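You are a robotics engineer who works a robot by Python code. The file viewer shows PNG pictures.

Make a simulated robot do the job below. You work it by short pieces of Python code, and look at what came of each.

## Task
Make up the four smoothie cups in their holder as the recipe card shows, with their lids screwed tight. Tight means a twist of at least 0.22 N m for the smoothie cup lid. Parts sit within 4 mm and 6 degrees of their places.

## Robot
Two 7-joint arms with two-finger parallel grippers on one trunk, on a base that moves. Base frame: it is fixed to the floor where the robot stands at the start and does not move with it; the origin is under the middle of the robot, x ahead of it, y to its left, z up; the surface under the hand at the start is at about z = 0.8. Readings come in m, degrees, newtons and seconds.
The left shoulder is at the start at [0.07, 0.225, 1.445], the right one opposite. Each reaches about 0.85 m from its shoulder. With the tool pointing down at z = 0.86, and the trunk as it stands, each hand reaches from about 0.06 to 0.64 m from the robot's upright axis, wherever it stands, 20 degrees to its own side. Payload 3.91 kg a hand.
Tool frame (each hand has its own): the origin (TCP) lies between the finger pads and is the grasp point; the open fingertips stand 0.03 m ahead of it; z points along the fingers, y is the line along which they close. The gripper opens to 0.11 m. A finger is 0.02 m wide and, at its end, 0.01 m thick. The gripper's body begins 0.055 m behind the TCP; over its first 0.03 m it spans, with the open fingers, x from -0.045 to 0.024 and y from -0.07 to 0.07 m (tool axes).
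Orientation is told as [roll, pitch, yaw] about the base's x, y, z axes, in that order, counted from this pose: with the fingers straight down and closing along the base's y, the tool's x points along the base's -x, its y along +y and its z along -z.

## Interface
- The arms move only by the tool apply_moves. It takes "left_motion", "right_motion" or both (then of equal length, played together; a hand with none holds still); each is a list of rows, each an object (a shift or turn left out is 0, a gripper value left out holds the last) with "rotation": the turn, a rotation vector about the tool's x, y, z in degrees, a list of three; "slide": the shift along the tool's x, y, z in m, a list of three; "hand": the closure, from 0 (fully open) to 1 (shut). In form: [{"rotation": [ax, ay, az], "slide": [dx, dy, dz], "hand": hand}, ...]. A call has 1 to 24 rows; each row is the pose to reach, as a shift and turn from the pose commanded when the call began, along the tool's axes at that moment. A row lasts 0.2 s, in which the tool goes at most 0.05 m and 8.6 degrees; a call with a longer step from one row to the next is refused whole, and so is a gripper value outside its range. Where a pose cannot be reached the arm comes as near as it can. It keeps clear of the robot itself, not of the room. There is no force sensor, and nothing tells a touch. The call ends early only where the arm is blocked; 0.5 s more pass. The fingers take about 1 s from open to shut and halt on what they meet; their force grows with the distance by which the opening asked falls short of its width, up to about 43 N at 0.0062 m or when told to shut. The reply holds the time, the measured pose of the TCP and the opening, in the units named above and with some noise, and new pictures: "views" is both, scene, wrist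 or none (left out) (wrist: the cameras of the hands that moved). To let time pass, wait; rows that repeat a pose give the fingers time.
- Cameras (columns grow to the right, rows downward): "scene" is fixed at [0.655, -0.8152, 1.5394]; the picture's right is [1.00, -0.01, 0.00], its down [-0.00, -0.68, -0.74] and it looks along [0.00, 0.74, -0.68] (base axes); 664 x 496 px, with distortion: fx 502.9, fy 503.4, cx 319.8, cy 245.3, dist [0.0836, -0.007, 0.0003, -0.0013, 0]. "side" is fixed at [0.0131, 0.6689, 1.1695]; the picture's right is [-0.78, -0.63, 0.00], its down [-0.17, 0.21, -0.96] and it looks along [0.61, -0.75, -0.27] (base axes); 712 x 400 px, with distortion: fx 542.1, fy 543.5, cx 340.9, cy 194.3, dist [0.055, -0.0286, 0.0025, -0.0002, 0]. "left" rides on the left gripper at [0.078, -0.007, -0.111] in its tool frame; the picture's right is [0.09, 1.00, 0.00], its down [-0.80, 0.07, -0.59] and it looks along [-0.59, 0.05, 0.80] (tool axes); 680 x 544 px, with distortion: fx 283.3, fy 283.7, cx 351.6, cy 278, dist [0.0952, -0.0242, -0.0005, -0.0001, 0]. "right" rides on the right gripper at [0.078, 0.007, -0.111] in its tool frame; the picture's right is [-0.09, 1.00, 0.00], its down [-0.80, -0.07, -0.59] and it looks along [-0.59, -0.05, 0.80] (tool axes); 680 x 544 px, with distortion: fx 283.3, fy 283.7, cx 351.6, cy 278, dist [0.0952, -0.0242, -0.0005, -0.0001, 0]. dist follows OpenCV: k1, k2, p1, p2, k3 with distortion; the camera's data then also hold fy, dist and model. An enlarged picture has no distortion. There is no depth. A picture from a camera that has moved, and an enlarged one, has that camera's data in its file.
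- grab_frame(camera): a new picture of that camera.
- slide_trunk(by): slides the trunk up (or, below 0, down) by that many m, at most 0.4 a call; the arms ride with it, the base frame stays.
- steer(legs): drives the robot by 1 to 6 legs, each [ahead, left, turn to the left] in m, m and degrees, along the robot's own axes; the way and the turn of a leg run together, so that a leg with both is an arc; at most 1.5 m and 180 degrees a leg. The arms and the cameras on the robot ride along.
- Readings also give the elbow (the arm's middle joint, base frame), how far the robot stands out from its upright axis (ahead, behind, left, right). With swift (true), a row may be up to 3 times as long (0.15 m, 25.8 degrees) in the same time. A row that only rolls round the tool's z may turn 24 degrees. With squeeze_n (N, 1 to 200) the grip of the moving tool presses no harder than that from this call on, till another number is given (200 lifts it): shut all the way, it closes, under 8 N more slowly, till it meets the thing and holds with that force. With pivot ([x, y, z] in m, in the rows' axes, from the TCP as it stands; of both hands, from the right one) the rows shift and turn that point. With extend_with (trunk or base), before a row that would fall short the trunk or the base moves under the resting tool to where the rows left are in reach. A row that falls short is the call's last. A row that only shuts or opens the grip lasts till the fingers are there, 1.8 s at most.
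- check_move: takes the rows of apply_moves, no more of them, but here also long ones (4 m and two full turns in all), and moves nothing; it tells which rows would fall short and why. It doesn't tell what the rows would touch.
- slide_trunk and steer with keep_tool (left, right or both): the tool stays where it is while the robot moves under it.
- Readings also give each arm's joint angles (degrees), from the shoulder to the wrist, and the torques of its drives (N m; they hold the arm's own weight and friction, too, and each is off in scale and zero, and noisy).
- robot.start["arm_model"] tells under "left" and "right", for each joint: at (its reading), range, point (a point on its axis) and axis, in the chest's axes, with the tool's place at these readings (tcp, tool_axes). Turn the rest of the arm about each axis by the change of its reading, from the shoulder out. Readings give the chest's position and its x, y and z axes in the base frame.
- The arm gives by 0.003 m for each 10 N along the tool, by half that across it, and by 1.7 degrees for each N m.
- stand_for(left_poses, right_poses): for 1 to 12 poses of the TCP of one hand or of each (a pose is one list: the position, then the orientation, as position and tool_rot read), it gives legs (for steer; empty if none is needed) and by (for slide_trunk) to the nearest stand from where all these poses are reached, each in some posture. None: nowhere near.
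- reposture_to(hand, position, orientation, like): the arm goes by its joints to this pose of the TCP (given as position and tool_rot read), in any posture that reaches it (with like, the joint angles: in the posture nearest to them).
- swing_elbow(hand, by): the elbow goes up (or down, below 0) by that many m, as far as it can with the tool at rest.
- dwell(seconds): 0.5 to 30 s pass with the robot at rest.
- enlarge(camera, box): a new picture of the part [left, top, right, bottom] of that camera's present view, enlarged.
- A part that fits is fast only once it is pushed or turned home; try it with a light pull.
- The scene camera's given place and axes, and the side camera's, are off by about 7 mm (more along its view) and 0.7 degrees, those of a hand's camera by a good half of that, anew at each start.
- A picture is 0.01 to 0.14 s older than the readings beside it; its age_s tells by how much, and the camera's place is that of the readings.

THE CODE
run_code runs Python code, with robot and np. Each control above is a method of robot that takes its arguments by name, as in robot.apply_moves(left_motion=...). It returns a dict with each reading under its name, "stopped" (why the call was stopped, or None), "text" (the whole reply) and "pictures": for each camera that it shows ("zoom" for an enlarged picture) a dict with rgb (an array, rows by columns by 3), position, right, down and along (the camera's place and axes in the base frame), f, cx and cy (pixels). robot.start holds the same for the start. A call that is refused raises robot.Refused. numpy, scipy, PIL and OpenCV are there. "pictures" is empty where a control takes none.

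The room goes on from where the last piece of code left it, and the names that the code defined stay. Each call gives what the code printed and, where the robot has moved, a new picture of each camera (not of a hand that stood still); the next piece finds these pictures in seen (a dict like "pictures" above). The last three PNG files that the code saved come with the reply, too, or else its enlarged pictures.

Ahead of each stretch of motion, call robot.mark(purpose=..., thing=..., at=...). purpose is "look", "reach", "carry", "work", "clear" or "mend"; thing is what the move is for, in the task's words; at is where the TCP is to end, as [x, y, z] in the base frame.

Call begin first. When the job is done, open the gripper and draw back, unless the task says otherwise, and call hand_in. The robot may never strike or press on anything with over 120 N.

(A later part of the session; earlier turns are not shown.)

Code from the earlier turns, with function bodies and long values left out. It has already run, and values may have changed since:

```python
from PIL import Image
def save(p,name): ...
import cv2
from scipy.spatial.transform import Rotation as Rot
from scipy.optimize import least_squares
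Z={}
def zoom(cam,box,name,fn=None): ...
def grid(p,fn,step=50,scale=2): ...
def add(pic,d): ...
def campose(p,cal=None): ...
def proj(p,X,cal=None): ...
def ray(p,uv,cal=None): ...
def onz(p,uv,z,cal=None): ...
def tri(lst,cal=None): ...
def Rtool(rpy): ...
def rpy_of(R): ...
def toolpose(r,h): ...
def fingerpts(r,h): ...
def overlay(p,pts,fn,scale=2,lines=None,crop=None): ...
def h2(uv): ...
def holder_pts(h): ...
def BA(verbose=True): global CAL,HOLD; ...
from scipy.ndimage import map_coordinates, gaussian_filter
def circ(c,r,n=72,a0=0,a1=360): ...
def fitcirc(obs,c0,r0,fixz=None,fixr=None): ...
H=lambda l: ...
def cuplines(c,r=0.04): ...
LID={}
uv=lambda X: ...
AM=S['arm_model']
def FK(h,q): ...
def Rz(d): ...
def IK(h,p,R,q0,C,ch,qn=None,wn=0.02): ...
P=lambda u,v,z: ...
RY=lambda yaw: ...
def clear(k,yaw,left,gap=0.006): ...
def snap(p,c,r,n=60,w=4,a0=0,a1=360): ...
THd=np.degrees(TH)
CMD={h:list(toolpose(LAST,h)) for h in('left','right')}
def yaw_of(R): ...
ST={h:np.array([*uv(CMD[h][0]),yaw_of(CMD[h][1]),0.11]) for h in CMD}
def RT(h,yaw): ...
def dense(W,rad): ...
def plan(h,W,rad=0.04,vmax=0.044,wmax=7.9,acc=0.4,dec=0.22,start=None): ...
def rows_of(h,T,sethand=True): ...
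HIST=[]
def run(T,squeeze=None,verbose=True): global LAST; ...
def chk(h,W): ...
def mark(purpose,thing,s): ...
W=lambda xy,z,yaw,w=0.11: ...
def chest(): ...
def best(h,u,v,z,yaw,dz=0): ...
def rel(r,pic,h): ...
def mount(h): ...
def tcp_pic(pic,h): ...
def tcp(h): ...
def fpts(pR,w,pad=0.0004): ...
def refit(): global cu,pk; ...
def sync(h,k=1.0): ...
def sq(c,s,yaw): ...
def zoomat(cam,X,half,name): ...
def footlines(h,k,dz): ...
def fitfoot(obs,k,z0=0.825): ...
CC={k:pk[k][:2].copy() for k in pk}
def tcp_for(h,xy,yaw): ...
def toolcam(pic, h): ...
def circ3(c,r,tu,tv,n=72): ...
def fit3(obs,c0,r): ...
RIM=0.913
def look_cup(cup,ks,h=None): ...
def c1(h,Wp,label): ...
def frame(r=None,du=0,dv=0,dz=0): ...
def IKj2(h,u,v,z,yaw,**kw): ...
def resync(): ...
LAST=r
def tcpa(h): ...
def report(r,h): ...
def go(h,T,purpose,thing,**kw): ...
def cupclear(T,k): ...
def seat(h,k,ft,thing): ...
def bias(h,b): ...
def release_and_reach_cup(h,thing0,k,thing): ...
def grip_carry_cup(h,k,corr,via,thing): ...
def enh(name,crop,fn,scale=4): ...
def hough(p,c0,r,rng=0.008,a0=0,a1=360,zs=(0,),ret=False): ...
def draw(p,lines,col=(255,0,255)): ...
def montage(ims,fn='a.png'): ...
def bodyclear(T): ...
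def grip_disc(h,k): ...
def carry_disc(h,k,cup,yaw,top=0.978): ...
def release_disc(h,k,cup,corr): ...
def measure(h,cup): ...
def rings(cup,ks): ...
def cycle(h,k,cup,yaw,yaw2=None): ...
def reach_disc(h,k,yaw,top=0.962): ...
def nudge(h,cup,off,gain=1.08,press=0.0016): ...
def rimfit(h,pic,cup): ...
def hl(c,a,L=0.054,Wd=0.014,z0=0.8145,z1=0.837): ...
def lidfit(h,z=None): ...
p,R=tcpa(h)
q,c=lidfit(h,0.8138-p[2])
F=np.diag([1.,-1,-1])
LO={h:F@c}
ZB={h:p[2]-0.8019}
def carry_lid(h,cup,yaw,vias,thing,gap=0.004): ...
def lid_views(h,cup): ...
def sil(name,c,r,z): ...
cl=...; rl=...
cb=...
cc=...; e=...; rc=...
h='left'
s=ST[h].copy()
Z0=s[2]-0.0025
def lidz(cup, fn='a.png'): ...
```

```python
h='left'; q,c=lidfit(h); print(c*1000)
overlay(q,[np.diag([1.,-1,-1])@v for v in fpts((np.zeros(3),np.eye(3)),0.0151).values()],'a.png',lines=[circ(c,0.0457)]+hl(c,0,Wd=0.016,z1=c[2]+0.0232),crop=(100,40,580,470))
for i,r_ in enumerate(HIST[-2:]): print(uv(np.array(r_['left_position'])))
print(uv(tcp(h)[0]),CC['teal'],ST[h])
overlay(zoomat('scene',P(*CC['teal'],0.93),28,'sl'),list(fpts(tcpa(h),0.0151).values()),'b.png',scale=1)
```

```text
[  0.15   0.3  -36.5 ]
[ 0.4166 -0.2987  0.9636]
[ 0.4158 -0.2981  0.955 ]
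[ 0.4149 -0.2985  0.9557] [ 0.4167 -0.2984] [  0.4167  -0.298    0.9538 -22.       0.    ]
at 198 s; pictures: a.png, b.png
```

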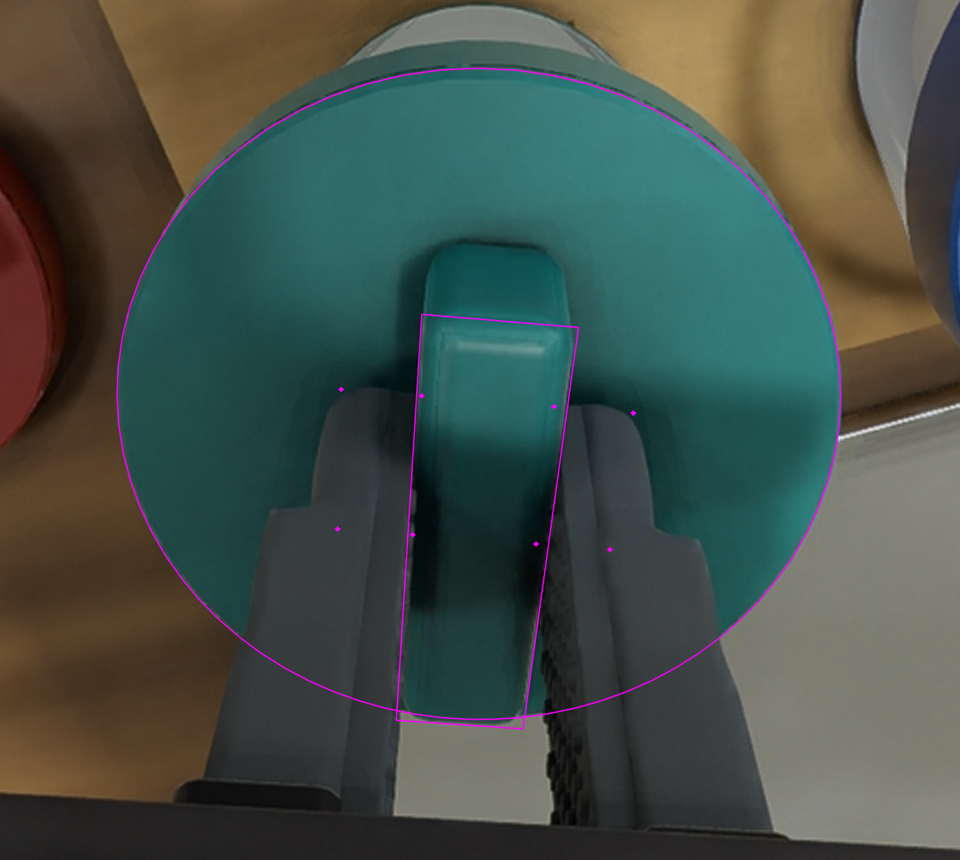

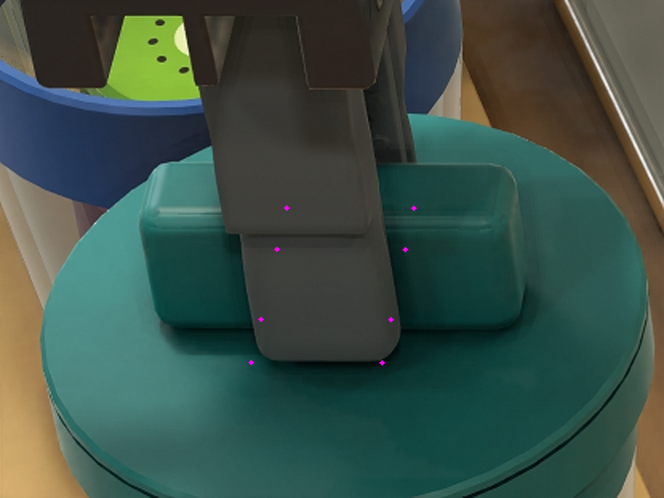

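```python
def twist(h,deg,dz,step=21,thing='lid'):
    s=ST[h].copy(); n=int(np.ceil(abs(deg)/step))+(1 if abs(deg)>2*step else 0)
    w=np.ones(n)
    if n>2: w[0]=w[-1]=0.5
    f=np.cumsum(w)/w.sum(); T=[W(s,s[2]+dz*k,s[3]-deg*k,s[4]) for k in f]
    mark('work',thing,T[-1]); return run({h:T})
twist('left',200,-0.0018,thing='teal lid'); lidz('teal')
```

```text
left t 201.0 uvz [ 0.4162 -0.2989  0.9532] err mm [-0.5 -0.9  1.2] rot err [ 0.2  0.4 -0.3] w 0.0151 q [77.1, -4.5, -131.7, 110.4, -55.9, -25.5, -19.9] tau [10.8, -1.05, 5.98, 1.85, 0.43, -0.58, -0.05] 
lid seam z (side, scene) [np.float64(0.9165), np.float64(0.916)]
at 201 s; pictures: scene, left, side, a.png
```

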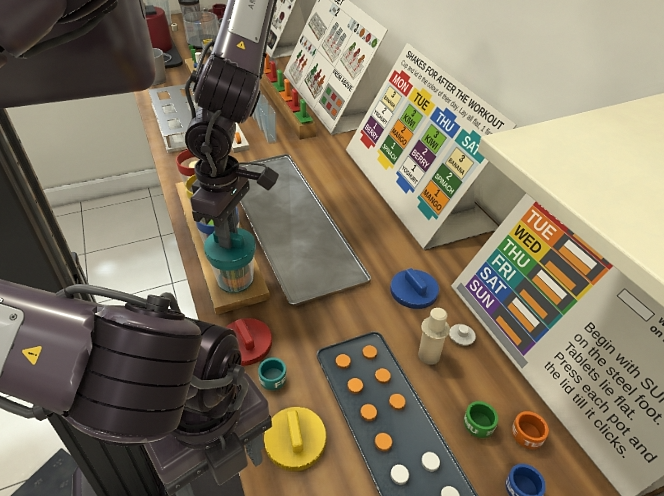

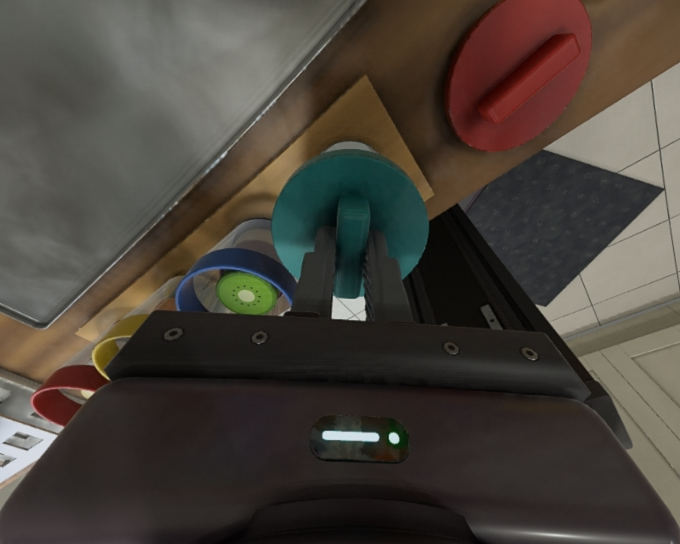

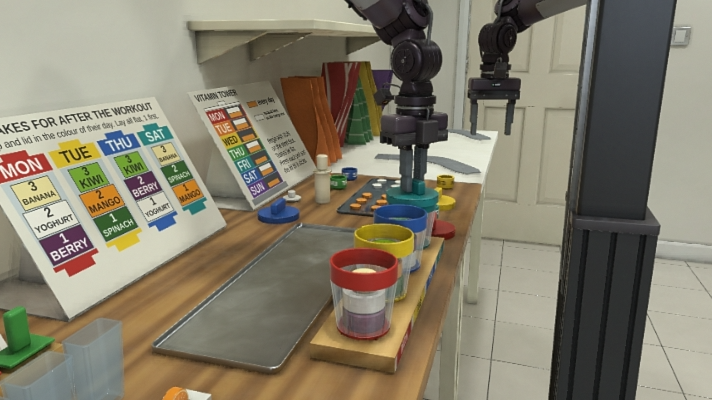

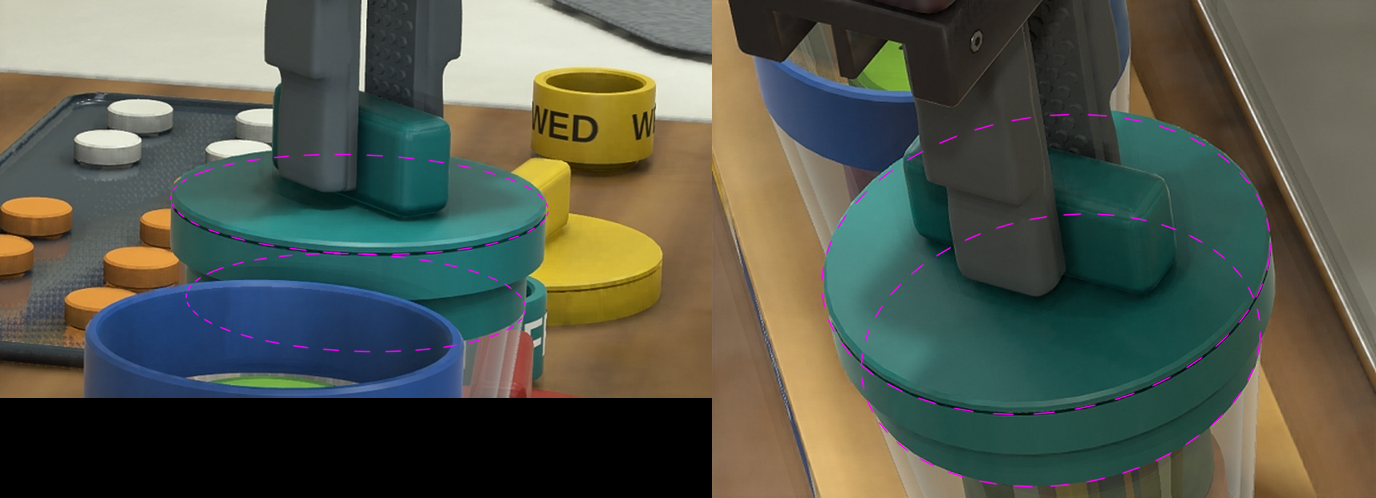

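```python
h='left'; turned=200
for d in (65,22,22,22):
    r=twist(h,d,-d/360*0.004,thing='teal lid'); turned+=d
    t7=r[h+'_joint torques'][6]; print('turned',turned,'t7',t7)
    if abs(t7)>0.16 or r[h+'_grip_width']>0.0157: break
lidz('teal')
```

```text
left t 202.3 uvz [ 0.4162 -0.2989  0.9521] err mm [-0.5 -0.9  0.8] rot err [0.3 0.  0. ] w 0.0151 q [76.8, -4.6, -131.7, 110.3, -56.2, -26.0, -84.4] tau [10.48, -1.58, 6.16, 2.58, 0.5, -0.22, -0.05] 
turned 265 t7 -0.05
left t 203.0 uvz [ 0.4165 -0.3002  0.952 ] err mm [-0.3 -2.2  1. ] rot err [ 0.2 -0.1 -0.2] w 0.0151 q [78.0, -5.7, -132.8, 110.5, -54.8, -25.3, -105.8] tau [10.39, -1.52, 5.77, 2.3, 0.39, -0.31, -0.06] 
turned 287 t7 -0.06
left t 203.7 uvz [ 0.416  -0.2989  0.9516] err mm [-0.7 -0.9  0.8] rot err [ 0.1 -0.2 -0.2] w 0.0151 q [76.4, -4.1, -131.4, 110.3, -56.4, -26.6, -129.0] tau [10.33, -1.73, 5.68, 2.43, 0.49, -0.16, 0.0] 
turned 309 t7 0.0
left t 204.6 uvz [ 0.417  -0.2985  0.9519] err mm [ 0.2 -0.5  1.4] rot err [-0.  -0.1 -0.1] w 0.0151 q [79.9, -7.6, -134.7, 110.9, -52.4, -24.3, -148.3] tau [10.67, -0.64, 5.93, 3.09, 0.3, -0.3, -0.04] 
turned 331 t7 -0.04
lid seam z (side, scene) [np.float64(0.915), np.float64(0.9147)]
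at 205 s; pictures: scene, left, side, a.png
```

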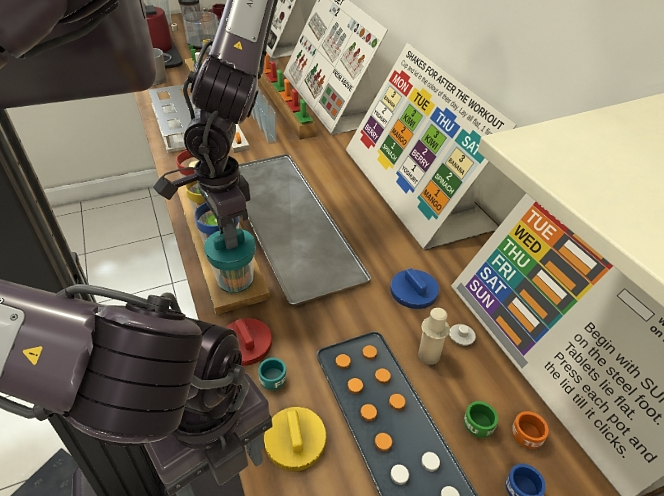

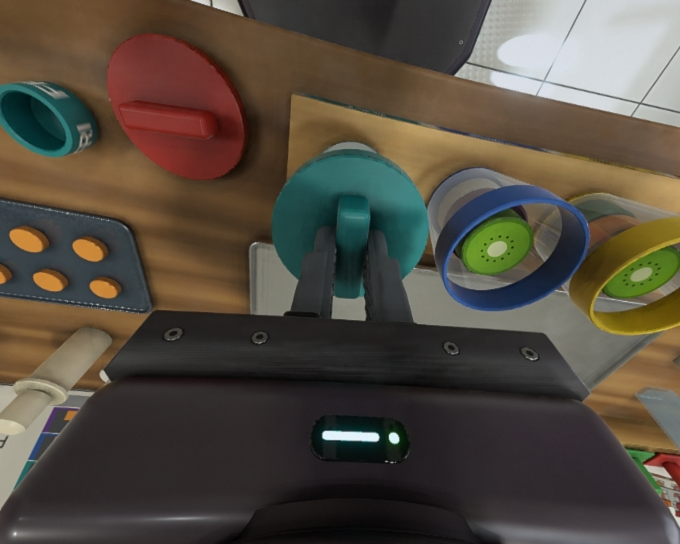

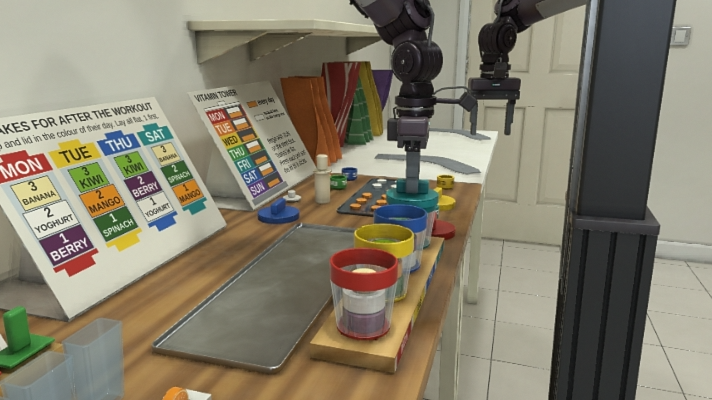

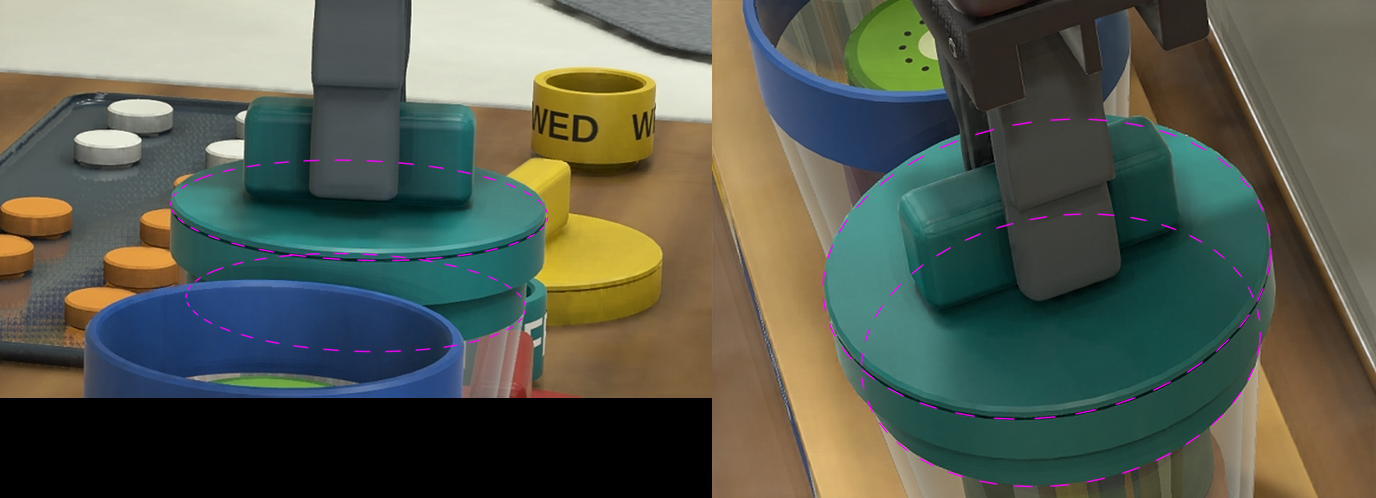

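```python
import inspect
s=ST['left'].copy()
for d in (20,30,45,60,80):
    c1('left',[W(s,s[2],s[3]-d*k,0) for k in np.linspace(0.2,1,5)],str(d))
for r in HIST[-12:]:
    print(r['time_s'],r['left_tool_rot'],r['left_position'],r['left_grip_width'],r['left_joint torques'],r['left_joint angles'][-1])
```

```text
20 : every row is in reach
30 : every row is in reach
45 : left hand would fall short: row 4, 5 (row 4: the arm would meet the robot's body; short by 0.0 m and 5.0 degrees; another posture of the arm reaches the last pose; with extend_with the robot looks for a place from which the rows are in reach)
60 : left hand would fall short: row 3, 4, 5 (row 3: the arm would meet the robot's body; short by 0.0 m and 5.0 degrees; another posture of the arm reaches the last pose; with extend_with the robot looks for a place from which the rows are in reach)
80 : left hand would fall short: row 3, 4, 5 (row 3: the arm would meet the robot's body; short by 0.0 m and 17.0 degrees; another posture of the arm reaches the last pose; with extend_with the robot looks for a place from which the rows are in reach)
185.6 [-0.1, 0.0, -9.0] [0.3871, 0.1608, 0.9205] 0.0327 [4.48, 6.73, 3.78, 4.26, -0.06, 0.02, 0.05] 84.0
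186.8 [-0.1, 0.0, -9.0] [0.3839, 0.1614, 0.9203] 0.0327 [4.68, 6.07, 3.35, 4.0, -0.06, -0.13, 0.0] 83.8
187.4 [-0.2, 0.0, -8.9] [0.3842, 0.1612, 0.9198] 0.0417 [4.29, 5.91, 3.58, 3.79, -0.04, -0.17, 0.03] 83.7
191.7 [-0.2, -0.2, -69.6] [0.6465, 0.3707, 0.848] 0.0405 [16.82, 4.32, 3.46, -2.22, 0.03, -0.06, 0.02] 14.7
193.3 [-0.3, -0.1, -70.1] [0.6482, 0.3682, 0.8488] 0.0151 [16.66, 5.42, 3.45, -2.32, 0.1, -0.13, 0.05] 14.5
197.2 [-0.1, -0.2, -1.1] [0.496, -0.1297, 0.9636] 0.0151 [10.53, -1.69, 6.7, 4.75, 0.05, -0.07, 0.02] 170.7
198.3 [-0.1, -0.3, -1.1] [0.495, -0.1294, 0.955] 0.0151 [8.8, -1.8, 5.88, 3.78, 0.33, -0.19, -0.05] 169.0
201.0 [0.1, -0.4, 158.7] [0.4957, -0.1297, 0.9529] 0.0151 [10.8, -1.05, 5.98, 1.85, 0.43, -0.58, -0.05] -19.9
202.3 [0.1, -0.2, 94.0] [0.496, -0.1313, 0.9517] 0.0151 [10.48, -1.58, 6.16, 2.58, 0.5, -0.22, -0.05] -84.4
203.0 [0.1, -0.2, 71.8] [0.496, -0.1313, 0.9515] 0.0151 [10.39, -1.52, 5.77, 2.3, 0.39, -0.31, -0.06] -105.8
203.7 [0.0, -0.3, 49.8] [0.496, -0.1312, 0.9512] 0.0151 [10.33, -1.73, 5.68, 2.43, 0.49, -0.16, 0.0] -129.0
204.6 [0.0, -0.1, 27.9] [0.4969, -0.1299, 0.9517] 0.0151 [10.67, -0.64, 5.93, 3.09, 0.3, -0.3, -0.04] -148.3
at 205 s; pictures: scene, side
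```

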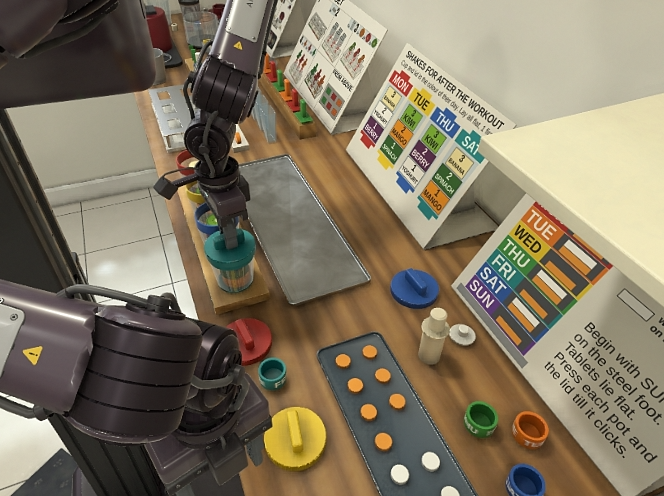

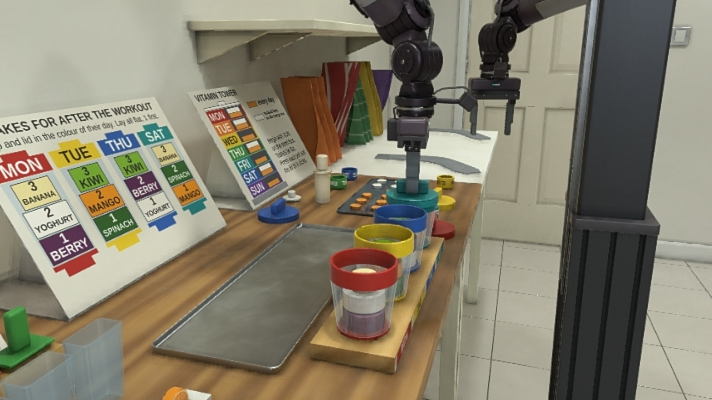

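```python
def cupshot(cup,name):
    return [zoomat('scene',P(*CC[cup],0.872),50,name+'s'), zoomat('side',P(*CC[cup],0.872),55,name+'d')]
def torq(h,n=12):
    out=[]
    for i in range(n):
        r=robot.grab_frame(camera=h)
        if h+'_joint torques' in r: out.append(r[h+'_joint torques'])
    return np.mean(out,0) if out else None
A0=cupshot('teal','c0')
print(torq('left'))
r=twist('left',28,-28/360*0.004,thing='teal lid')
print(r['left_joint torques'],r['left_grip_width'],r['left_tool_rot'])
print(torq('left'))
A1=cupshot('teal','c1')
montage([np.asarray(A0[0]['rgb']),np.asarray(A1[0]['rgb'])],'b.png')
lidz('teal')
```

```text
None
left t 205.4 uvz [ 0.4164 -0.2994  0.9516] err mm [-0.3 -1.5  1.4] rot err [0.1 0.  0.5] w 0.0152 q [87.3, -16.0, -141.0, 111.7, -43.4, -19.2, -169.3] tau [11.22, 0.21, 6.56, 1.7, 0.26, -0.59, -0.28] 
[11.22, 0.21, 6.56, 1.7, 0.26, -0.59, -0.28] 0.0152 [0.1, 0.0, 0.5]
None
lid seam z (side, scene) [np.float64(0.915), np.float64(0.9143)]
at 205 s; pictures: scene, left, side, b.png, a.png
```

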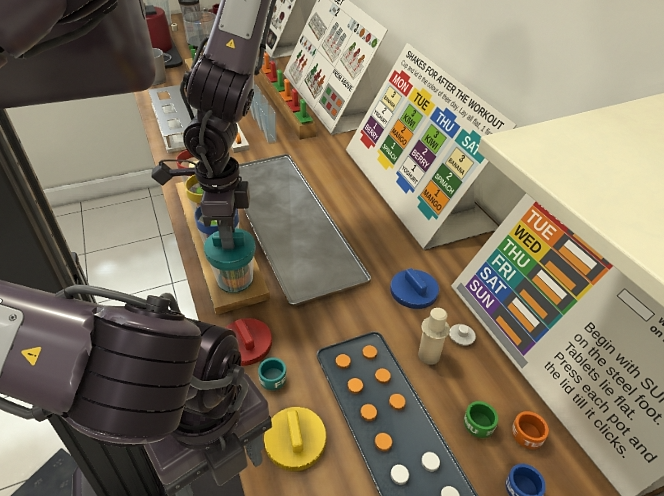

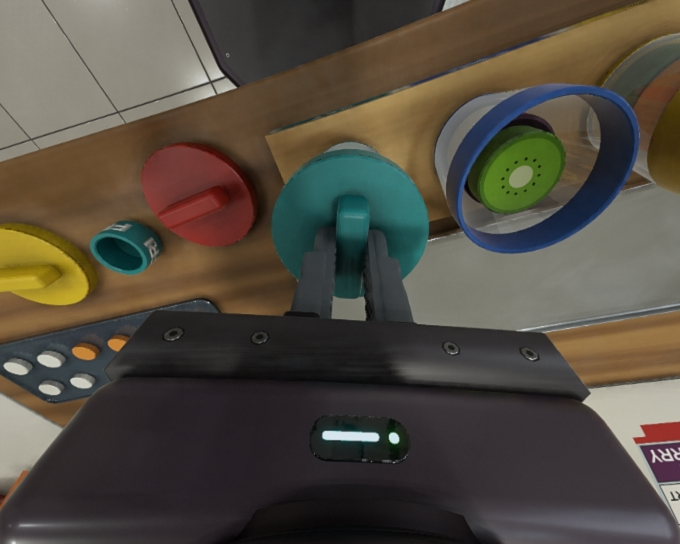

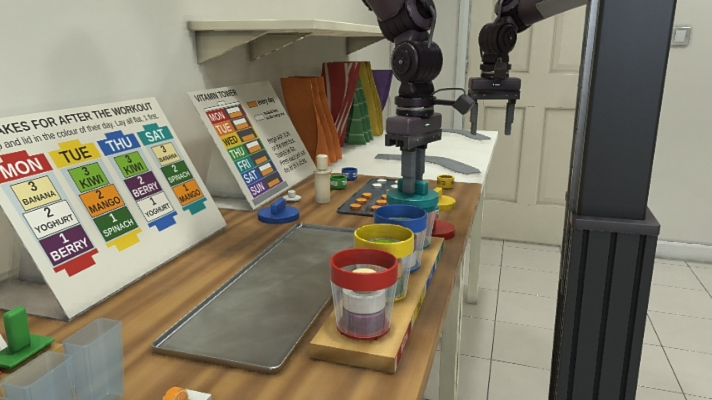

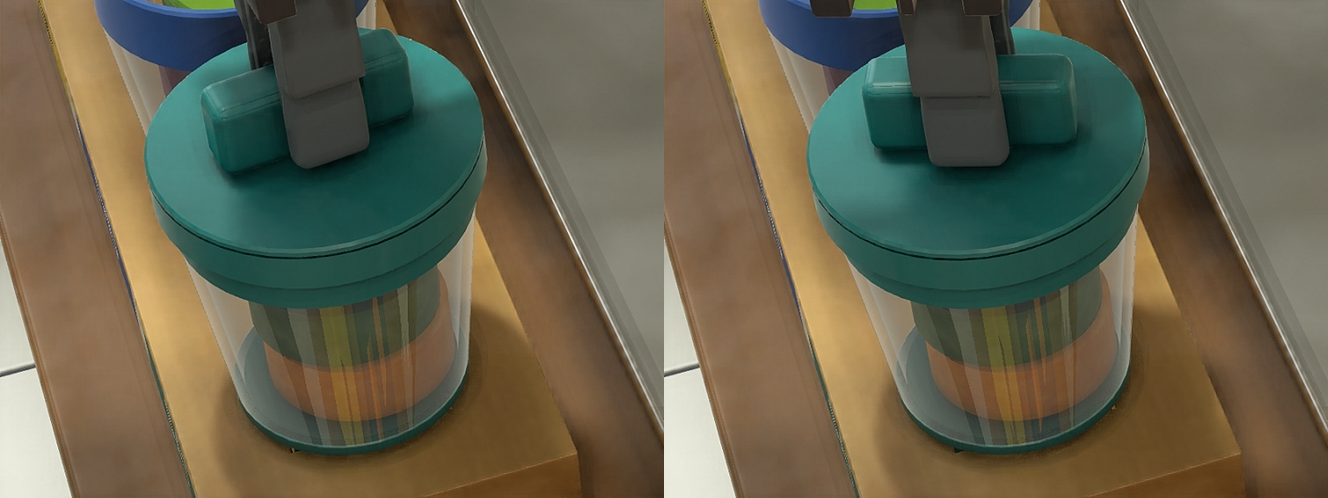

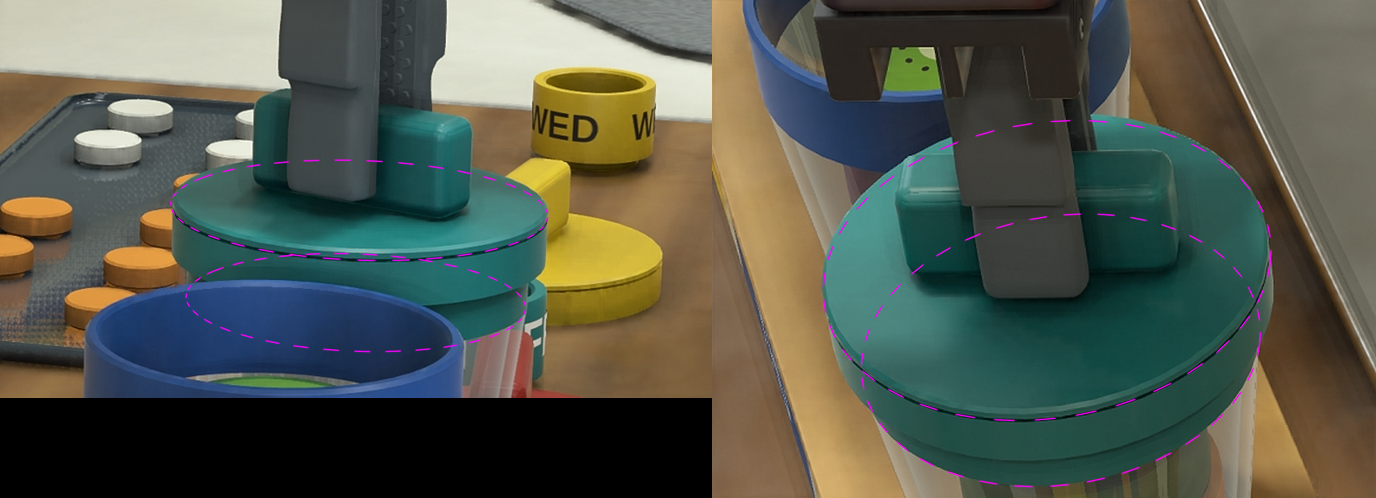

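```python
print(LAST["left joints allow a turn about the tool's z of"])
s=ST['left'].copy()
for d in (2,3,4,5,6,8):
    c1('left',[W(s,s[2],s[3]-d,0)],str(d))
r=robot.grab_frame(camera='left'); print([k for k in r.keys()])
ys=[yaw_of(tcp('left')[1]) for i in range(12)]; print(np.mean(ys),np.std(ys),ST['left'][3]+360)
```

```text
[0.0, -360.0]
2 : every row is in reach
3 : every row is in reach
4 : every row is in reach
5 : every row is in reach
6 : every row is in reach
8 : left hand would fall short: row 1 (row 1: the arm would meet the robot's body; short by 0.0 m and 5.0 degrees; another posture of the arm reaches the last pose; with extend_with the robot looks for a place from which the rows are in reach)
['stopped', 'text', 'taken', 'pictures']
-20.43558806946617 3.552713678800501e-15 -21.0
at 205 s; pictures: scene, side
```

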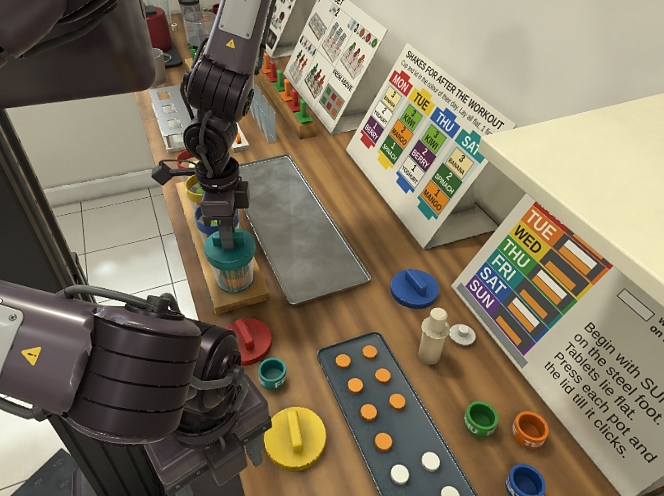

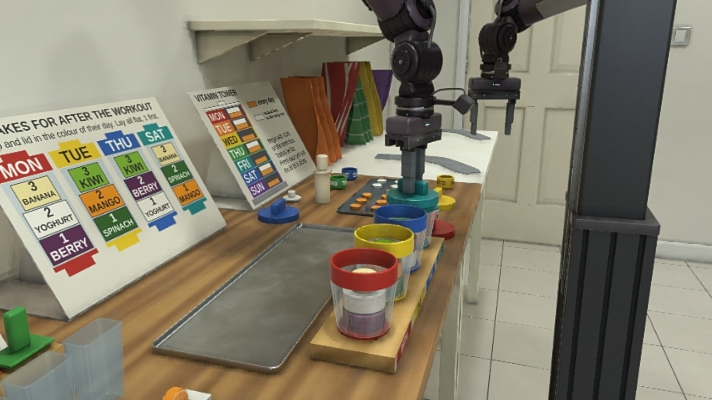

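```python
B0=zoomat('left',tcp('left')[0]+[0,0,-0.02],90,'h0')
r=twist('left',5,0,thing='teal lid')
print(r['left_joint torques'],r['left_grip_width'],r['left_tool_rot'])
A2=cupshot('teal','c2')
B1=zoomat('left',tcp('left')[0]+[0,0,-0.02],90,'h1')
montage([np.asarray(A1[0]['rgb']),np.asarray(A2[0]['rgb'])],'b.png')
montage([np.asarray(B0['rgb']),np.asarray(B1['rgb'])],'a.png')
print(yaw_of(tcp('left')[1]),ST['left'][3]+360)
```

```text
left t 205.9 uvz [ 0.4158 -0.2985  0.9521] err mm [-0.9 -0.5  1.9] rot err [0.2 0.1 2.1] w 0.0152 q [90.8, -20.7, -143.7, 112.1, -38.8, -17.1, -169.2] tau [9.6, -0.19, 6.19, 2.04, 0.34, -0.39, -0.35] 
[9.6, -0.19, 6.19, 2.04, 0.34, -0.39, -0.35] 0.0152 [0.2, 0.2, -3.0]
-23.901240527916954 -26.0
at 206 s; pictures: scene, left, side, b.png, a.png
```

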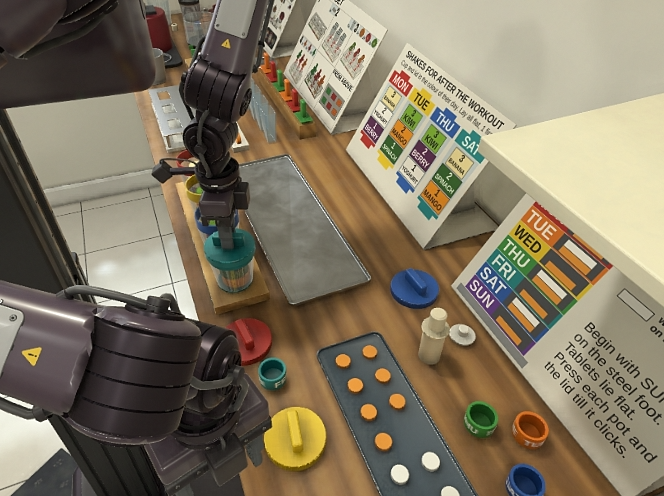

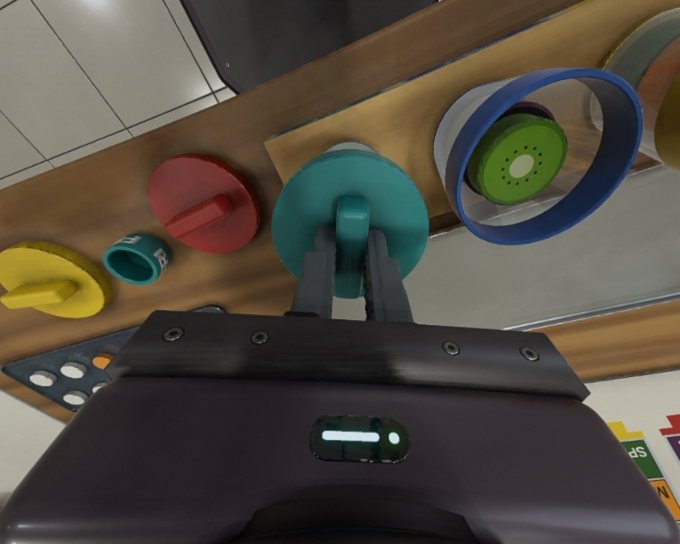

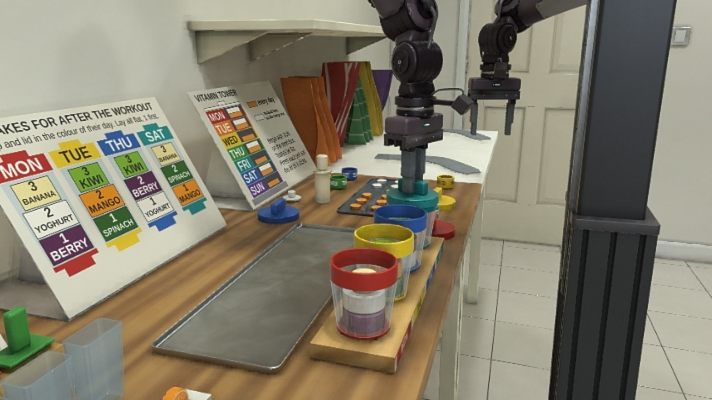

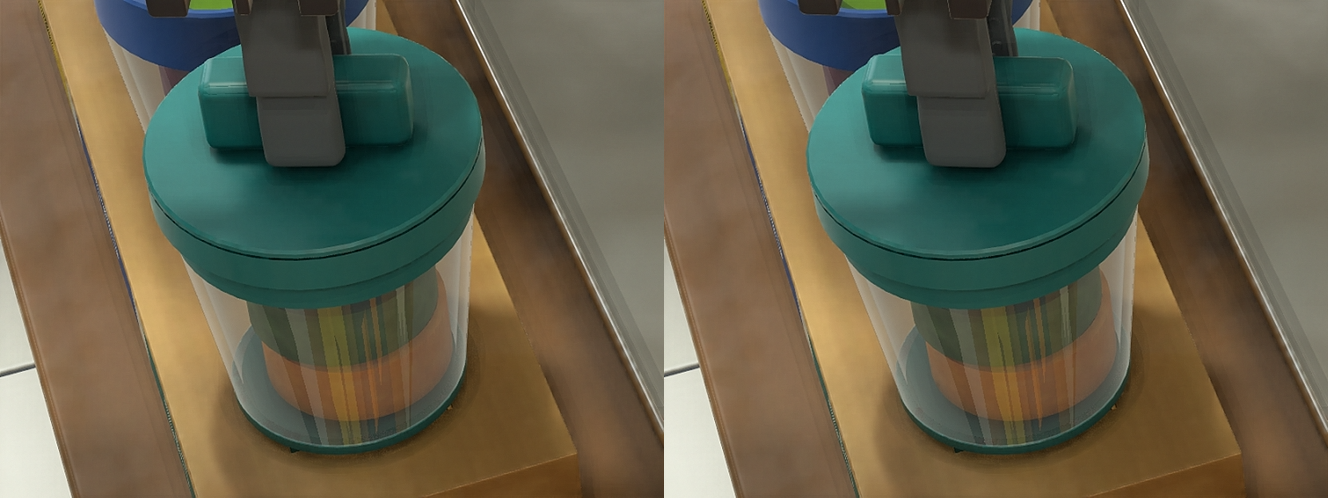

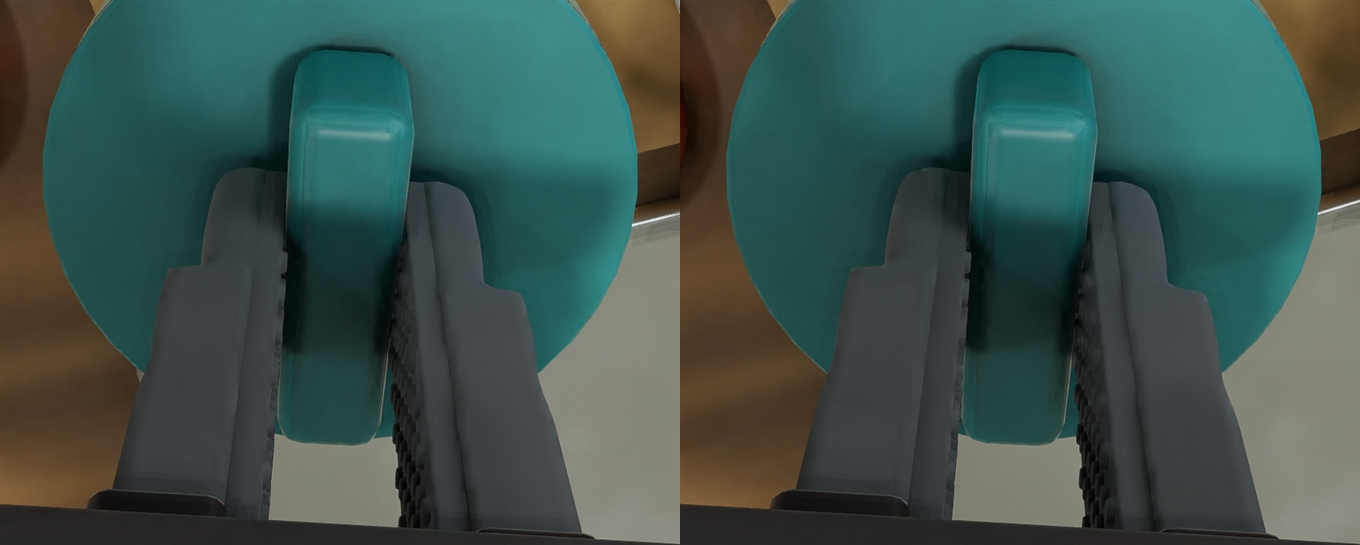

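```python
for h in('left','right'):
    t=np.array([r[h+'_joint torques'][6] for r in HIST]); q=np.array([r[h+'_joint angles'][6] for r in HIST]); dq=np.r_[0,np.diff(q)]
    n=len(t)-7 if h=='left' else len(t)
    for lab,m in(('all',np.ones(len(t),bool)),('dq>2',dq>2),('dq<-2',dq<-2),('still',abs(dq)<0.5)):
        m=m&(np.arange(len(t))<n); print(h,lab,m.sum(),np.round(t[m].mean(),3),np.round(t[m].std(),3))
out=[]
for i in range(3):
    r=robot.dwell(seconds=0.5); out.append(r['left_joint torques']); print(r['left_joint torques'],r['left_tool_rot'],r['left_joint angles'])
LAST=r
```

```text
left all 89 -0.007 0.038
left dq>2 14 -0.011 0.042
left dq<-2 17 0.011 0.041
left still 44 -0.005 0.034
right all 96 -0.06 0.034
right dq>2 4 -0.092 0.022
right dq<-2 1 -0.05 0.0
right still 81 -0.06 0.032
[9.8, 0.06, 5.61, 2.12, 0.27, -0.54, -0.41] [0.0, -0.1, -3.3] [90.7, -20.8, -143.8, 112.3, -38.9, -17.5, -169.4]
[11.21, 0.32, 5.49, 1.04, 0.22, -0.42, -0.4] [0.0, -0.1, -3.3] [90.7, -20.8, -143.8, 112.3, -38.8, -17.5, -169.4]
[11.01, 0.68, 5.76, 1.44, 0.1, -0.55, -0.39] [0.0, 0.0, -3.3] [90.8, -20.7, -143.8, 112.2, -38.8, -17.4, -169.5]
at 207 s; pictures: scene, side
```

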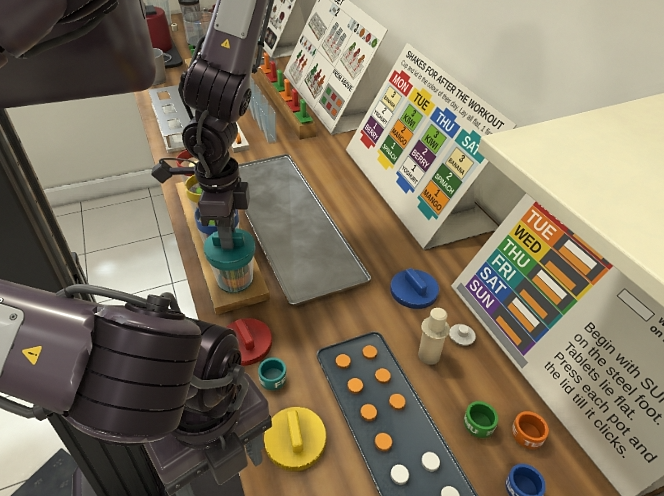

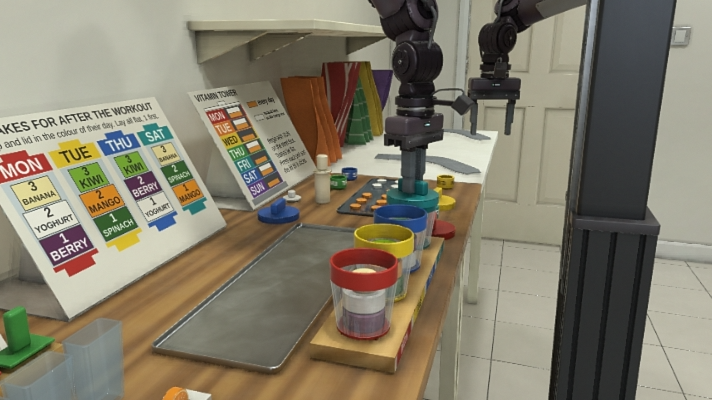

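```python
bx,by,bh=LAST['robot x, y, heading']; B0=np.array([bx,by,0.]); print('base uv',uv(B0),bh-THd)
def emu(base,u,v,z,yaw):
    # the target as it would lie relative to the robot standing at base=(u,v,heading rel. table), put in the present stand
    bx,by,bh=LAST['robot x, y, heading']; b=uv(np.array([bx,by,0.]))[:2]; a=np.radians((bh-THd)-base[2])
    d=np.array([u-base[0],v-base[1]]); d=np.array([[np.cos(a),-np.sin(a)],[np.sin(a),np.cos(a)]])@d
    return [b[0]+d[0],b[1]+d[1],z,yaw+np.degrees(a)]
def manifold(h,u,v,z,yaw,j2min=-4):
    C,ch=frame(); lo,hi=np.array(AM[h]['range']).T; lo=lo.copy();hi=hi.copy(); lo[6]=-600;hi[6]=600; lo[1]=j2min-1; pl=C.T@(P(u,v,z)-ch); Rl=C.T@RY(yaw); out=[]
    sg=1 if h=='left' else -1
    q0=np.array([20,10,-20,100,0,-60,0.])*[sg,1,sg,1,1,1,1]
    for j3 in np.arange(20,-146,-15)*sg:
        def f(x):
            q=np.insert(x,2,j3); a,B,_,_=FK(h,q); return np.concatenate([(a-pl)*1000,Rot.from_matrix(B@Rl.T).as_rotvec()*200])
        x0=np.clip(np.delete(q0,2),np.delete(lo,2)+2.1,np.delete(hi,2)-2.1)
        s=least_squares(f,x0,bounds=(np.delete(lo,2)+2,np.delete(hi,2)-2),max_nfev=60)
        if np.linalg.norm(s.fun)<1.0:
            q0=np.insert(s.x,2,j3); el=uv(C@FK(h,q0)[2][3]+ch); out.append(np.r_[q0,el])
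    return np.array(out)
LUV={k:uv(LID[k][0])[:2] for k in LID}; print(LUV)
np.set_printoptions(linewidth=200,suppress=True)
for base in [(0.185,-0.55,0),(0.2,-0.50,-15),(0.2,-0.53,-8)]:
    print('== base',base)
    for name,xy,z,yaw in [('ylid',LUV['yellow'],0.848,-100.4),('blid',LUV['blue'],0.848,-86),('rlid',LUV['red'],0.848,-83.5),('MON',CC['red'],0.953,0),('TUE',CC['yellow'],0.953,0),('THU',CC['blue'],0.953,0)]:
        M=manifold('left',*emu(base,xy[0],xy[1],z,yaw))
        if len(M)==0: print(name,'none'); continue
        print(name,len(M),np.round(M[0,:7]),np.round(M[len(M)//2,:7]),np.round(M[-1,:7]))
```

```text
base uv [ 0.2084 -0.3116  0.    ] -0.18636456939223578
{'red': array([ 0.3989, -0.4332]), 'yellow': array([ 0.4224, -0.6302]), 'blue': array([ 0.7366, -0.4323]), 'teal': array([0.7341, 0.1119])}
== base (0.185, -0.55, 0)
ylid 3 [ 10.   4. -70.  76. -36. -73.   4.] [ 25.   1. -85.  71. -56. -60.  36.] [  36.   -2. -100.   70.  -60.  -48.   54.]
blid 9 [ 32.   1. -25.  39. -31. -64. -36.] [ 54.   0. -85.  21. -56. -16.  18.] [  68.   -3. -145.   37.  -36.   21.   67.]
rlid 9 [-37.  -2. -25. 102.  38. -62. -99.] [ 20.  39. -85. 101. -44. -56.  41.] [  67.   12. -145.  102.  -34.  -34.   91.]
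MON 8 [-30. 104. -40.  98. -18.   4. 100.] [  44.   98. -100.   97.  -34.   -0.   88.] [ 105.  107. -145.   95.  -49.   -8.   77.]
TUE 9 [-46. 108. -25. 113. -17. -10. 111.] [ 28.  96. -85. 112. -33. -14.  99.] [  96.  102. -145.  111.  -43.  -18.   92.]
THU 10 [-41.  79. -10. 121. -46. -32. 106.] [ 29.  87. -85. 122. -39. -29. 111.] [  87.   85. -145.  122.  -36.  -28.  114.]
== base (0.2, -0.5, -15)
ylid 3 [ 13.   5. -70.  76. -42. -71.  25.] [ 27.   3. -85.  72. -57. -59.  52.] [  38.   -0. -100.   71.  -60.  -46.   68.]
blid 10 [ 13.   7. -10.  63. -29. -72. -35.] [ 50.  26. -85.  55. -56. -21.  40.] [  75.   14. -145.   62.  -31.    9.   80.]
rlid 9 [-43.  -2. -25. 104.  38. -57. -84.] [ 14.  41. -85. 104. -35. -60.  49.] [  63.   12. -145.  104.  -34.  -39.  107.]
MON 6 [-53. 111. -55. 105.  20.  -3. 117.] [  10.  106. -100.  106.   -0.   -0.  103.] [  56.  114. -130.  105.  -17.   -2.   90.]
TUE 8 [-63. 116. -40. 120.  17. -18. 121.] [  16.  104. -100.  120.   -6.  -17.  104.] [  87.  128. -145.  119.  -35.  -22.   84.]
THU 9 [-59. 102. -25. 129.  -6. -34. 119.] [  6.  95. -85. 129. -13. -34. 113.] [  70.   99. -145.  129.  -18.  -35.  108.]
== base (0.2, -0.53, -8)
ylid 3 [ 10.   6. -70.  78. -37. -72.  13.] [ 25.   4. -85.  74. -56. -61.  45.] [  36.    0. -100.   73.  -60.  -48.   62.]
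blid 10 [ 15.   0. -10.  59.  -8. -73. -60.] [ 51.  19. -85.  47. -57. -21.  33.] [  74.    8. -145.   56.  -32.   12.   75.]
rlid 9 [-42.   0. -25. 104.  35. -60. -87.] [ 15.  42. -85. 104. -36. -59.  43.] [  64.   14. -145.  104.  -33.  -39.   98.]
MON 6 [-37. 109. -55. 102.   4.   3. 109.] [  26.  105. -100.  102.  -16.    1.   95.] [  71.  112. -130.  101.  -32.   -3.   83.]
TUE 8 [-50. 113. -40. 117.   2. -13. 115.] [  28.  103. -100.  117.  -18.  -15.  101.] [  99.  125. -145.  115.  -45.  -23.   81.]
THU 9 [-49.  99. -25. 127. -18. -30. 116.] [ 15.  94. -85. 127. -23. -31. 111.] [  79.   97. -145.  126.  -28.  -32.  107.]
at 207 s; pictures: none, as the robot has not moved
```

```python
print(AM['right']['range'])
for base in [(0.185,-0.07,0),(0.195,-0.10,8),(0.2,-0.12,15)]:
    print('== base',base)
    for name,xy,z,yaw in [('ylid',LUV['yellow'],0.848,-100.4),('blid',LUV['blue'],0.848,-86),('rlid',LUV['red'],0.848,-83.5),('MON',CC['red'],0.953,0),('TUE',CC['yellow'],0.953,0),('THU',CC['blue'],0.953,0)]:
        M=manifold('right',*emu(base,xy[0],xy[1],z,yaw))
        if len(M)==0: print(name,'none'); continue
        print(name,len(M),np.round(M[0,:7]),np.round(M[len(M)//2,:7]),np.round(M[-1,:7]))
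for r in HIST[-12:]:
    print(r['time_s'],r['left_tool_rot'],r['left_joint angles'],np.round(uv(np.array(r['left_elbow'])),3))
```

```text
[[-66.0, 170.0], [-23.0, 147.0], [-147.0, 147.0], [2.0, 144.0], [-84.0, 84.0], [-115.0, 115.0], [-172.0, 172.0]]
== base (0.185, -0.07, 0)
ylid 12 [-20.  65. -20.  66. -43.  -6. 164.] [  9.   1.  70.  70.  26. -73.   5.] [ 62.  29. 145.  66.  45.  -8. -94.]
blid 8 [ 40.  22. -20.  20. -45. -46. 124.] [ 42.   1.  40.  25.  41. -52.  19.] [ 63.   9. 145.  26.  39.  24. -65.]
rlid 4 [-32.  60. -20.  98. -36. -32. 161.] [-39.  30.  10.  97. -47. -46. 133.] [-36.  10.  25.  97. -46. -57. 109.]
MON none
TUE none
THU 1 [-37.  19. -20. 124. -20. -82.  47.] [-37.  19. -20. 124. -20. -82.  47.] [-37.  19. -20. 124. -20. -82.  47.]
== base (0.195, -0.1, 8)
ylid 12 [-41.  73. -20.  76. -26.   0. 180.] [-14.   6.  70.  72. -46. -68.  82.] [ 56.  31. 145.  72.  49. -18. -93.]
blid 12 [ 27.  32. -20.  40. -55. -42. 145.] [ 44.  -3.  70.  39.  56. -38. -12.] [ 70.   8. 145.  49.  37.  13. -70.]
rlid 4 [-43.  63. -20. 103. -25. -30. 167.] [-51.  31.  10. 102. -38. -42. 138.] [-46.   9.  25. 101. -41. -52. 114.]
MON none
TUE none
THU 1 [-34.  25. -20. 124. -50. -79.  88.] [-34.  25. -20. 124. -50. -79.  88.] [-34.  25. -20. 124. -50. -79.  88.]
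== base (0.2, -0.12, 15)
ylid 12 [-55.  75. -20.  79. -13.   3. 190.] [-24.   7.  70.  72. -56. -58.  99.] [ 48.  32. 145.  73.  53. -26. -89.]
blid 9 [ 17.  40. -20.  50. -58. -36. 157.] [ 18.  -0.  40.  59.  33. -69.  31.] [ 71.  11. 145.  58.  37.   7. -71.]
rlid 4 [-52.  64. -20. 105. -16. -29. 171.] [-58.  30.  10. 104. -32. -38. 140.] [-53.   7.  25. 103. -37. -47. 117.]
MON none
TUE none
THU none
187.4 [-0.2, 0.0, -8.9] [54.7, 78.7, -120.8, 119.8, -29.1, -33.9, 83.7] [0.343 0.204 1.395]
191.7 [-0.2, -0.2, -69.6] [60.9, 33.1, -116.2, 34.9, -43.5, 15.6, 14.7] [0.508 0.058 1.309]
193.3 [-0.3, -0.1, -70.1] [61.1, 33.0, -116.1, 35.3, -43.9, 15.2, 14.5] [0.509 0.061 1.312]
197.2 [-0.1, -0.2, -1.1] [59.6, 9.3, -113.0, 110.2, -75.0, -38.3, 170.7] [ 0.536 -0.059  1.286]
198.3 [-0.1, -0.3, -1.1] [58.7, 9.3, -113.6, 108.8, -73.6, -39.1, 169.0] [ 0.533 -0.059  1.283]
201.0 [0.1, -0.4, 158.7] [77.1, -4.5, -131.7, 110.4, -55.9, -25.5, -19.9] [ 0.569 -0.129  1.368]
202.3 [0.1, -0.2, 94.0] [76.8, -4.6, -131.7, 110.3, -56.2, -26.0, -84.4] [ 0.568 -0.125  1.366]
203.0 [0.1, -0.2, 71.8] [78.0, -5.7, -132.8, 110.5, -54.8, -25.3, -105.8] [ 0.57  -0.134  1.372]
203.7 [0.0, -0.3, 49.8] [76.4, -4.1, -131.4, 110.3, -56.4, -26.6, -129.0] [ 0.568 -0.127  1.366]
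204.6 [0.0, -0.1, 27.9] [79.9, -7.6, -134.7, 110.9, -52.4, -24.3, -148.3] [ 0.571 -0.142  1.381]
205.4 [0.1, 0.0, 0.5] [87.3, -16.0, -141.0, 111.7, -43.4, -19.2, -169.3] [ 0.562 -0.182  1.42 ]
205.9 [0.2, 0.2, -3.0] [90.8, -20.7, -143.7, 112.1, -38.8, -17.1, -169.2] [ 0.559 -0.203  1.436]
at 207 s; pictures: none, as the robot has not moved
```

```python
def manifold(h,u,v,z,yaw,j2min=-4,st=10):
    C,ch=frame(); lo,hi=np.array(AM[h]['range']).T; lo=lo.copy();hi=hi.copy(); lo[6]=-600;hi[6]=600; lo[1]=j2min-2; pl=C.T@(P(u,v,z)-ch); Rl=C.T@RY(yaw); out=[]
    sg=1 if h=='left' else -1; q0=None
    for j3 in np.arange(-144,21,st)*sg:
        def f(x):
            q=np.insert(x,2,j3); a,B,_,_=FK(h,q); return np.concatenate([(a-pl)*1000,Rot.from_matrix(B@Rl.T).as_rotvec()*200])
        S0=[q0] if q0 is not None else []
        S0+=[np.array([50,15,0,105,-50*sg,-45,j7]) for j7 in(-100,100)]
        for s0 in S0:
            x0=np.clip(np.delete(s0,2),np.delete(lo,2)+2.1,np.delete(hi,2)-2.1)
            s=least_squares(f,x0,bounds=(np.delete(lo,2)+2,np.delete(hi,2)-2),max_nfev=40)
            if np.linalg.norm(s.fun)<1.0:
                q=np.insert(s.x,2,j3)
                if out: q[6]+=360*round((out[-1][6]-q[6])/360)
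                q0=q; el=uv(C@FK(h,q0)[2][3]+ch); out.append(np.r_[q0,el]); break
    return np.array(out)
for base in [(0.185,-0.07,0),(0.2,-0.12,15)]:
    print('== base',base)
    for name,xy,z,yaw in [('rlid',LUV['red'],0.848,-83.5),('MON',CC['red'],0.953,0),('TUE',CC['yellow'],0.953,0),('THU',CC['blue'],0.953,0)]:
        M=manifold('right',*emu(base,xy[0],xy[1],z,yaw))
        if len(M)==0: print(name,'none'); continue
        print(name,len(M),np.round(M[0,:7]),np.round(M[len(M)//2,:7]),np.round(M[-1,:7]))
print(np.round(manifold('left',*ST['left'][:3],-22,j2min=-20),2))
```

```text
== base (0.185, -0.07, 0)
rlid 4 [-39.  25.  14.  97. -47. -49. 127.] [-37.  49.  -6.  98. -41. -37. 151.] [-34.  57. -16.  98. -38. -33. 159.]
MON none
TUE none
THU 1 [-34.  18. -16. 123. -43. -82.  66.] [-34.  18. -16. 123. -43. -82.  66.] [-34.  18. -16. 123. -43. -82.  66.]
== base (0.2, -0.12, 15)
rlid 4 [-57.  24.  14. 104. -34. -40. 135.] [-58.  52.  -6. 104. -23. -32. 160.] [-54.  61. -16. 105. -18. -30. 169.]
MON none
TUE none
THU none
[[  79.22   -6.69 -134.    110.69  -53.17  -24.59 -177.88    0.59   -0.12    1.37]
 [  68.5     2.91 -124.    109.23  -64.01  -31.99 -185.85    0.57   -0.08    1.32]
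 [  58.34    9.37 -114.    107.88  -72.62  -39.15 -192.09    0.55   -0.04    1.28]
 [  48.5    13.46 -104.    106.6   -79.96  -46.07 -197.16    0.52   -0.02    1.24]
 [ -13.8    12.94  -44.    109.72  -60.65  -91.63 -275.47    0.24   -0.02    1.15]]
at 207 s; pictures: none, as the robot has not moved
```

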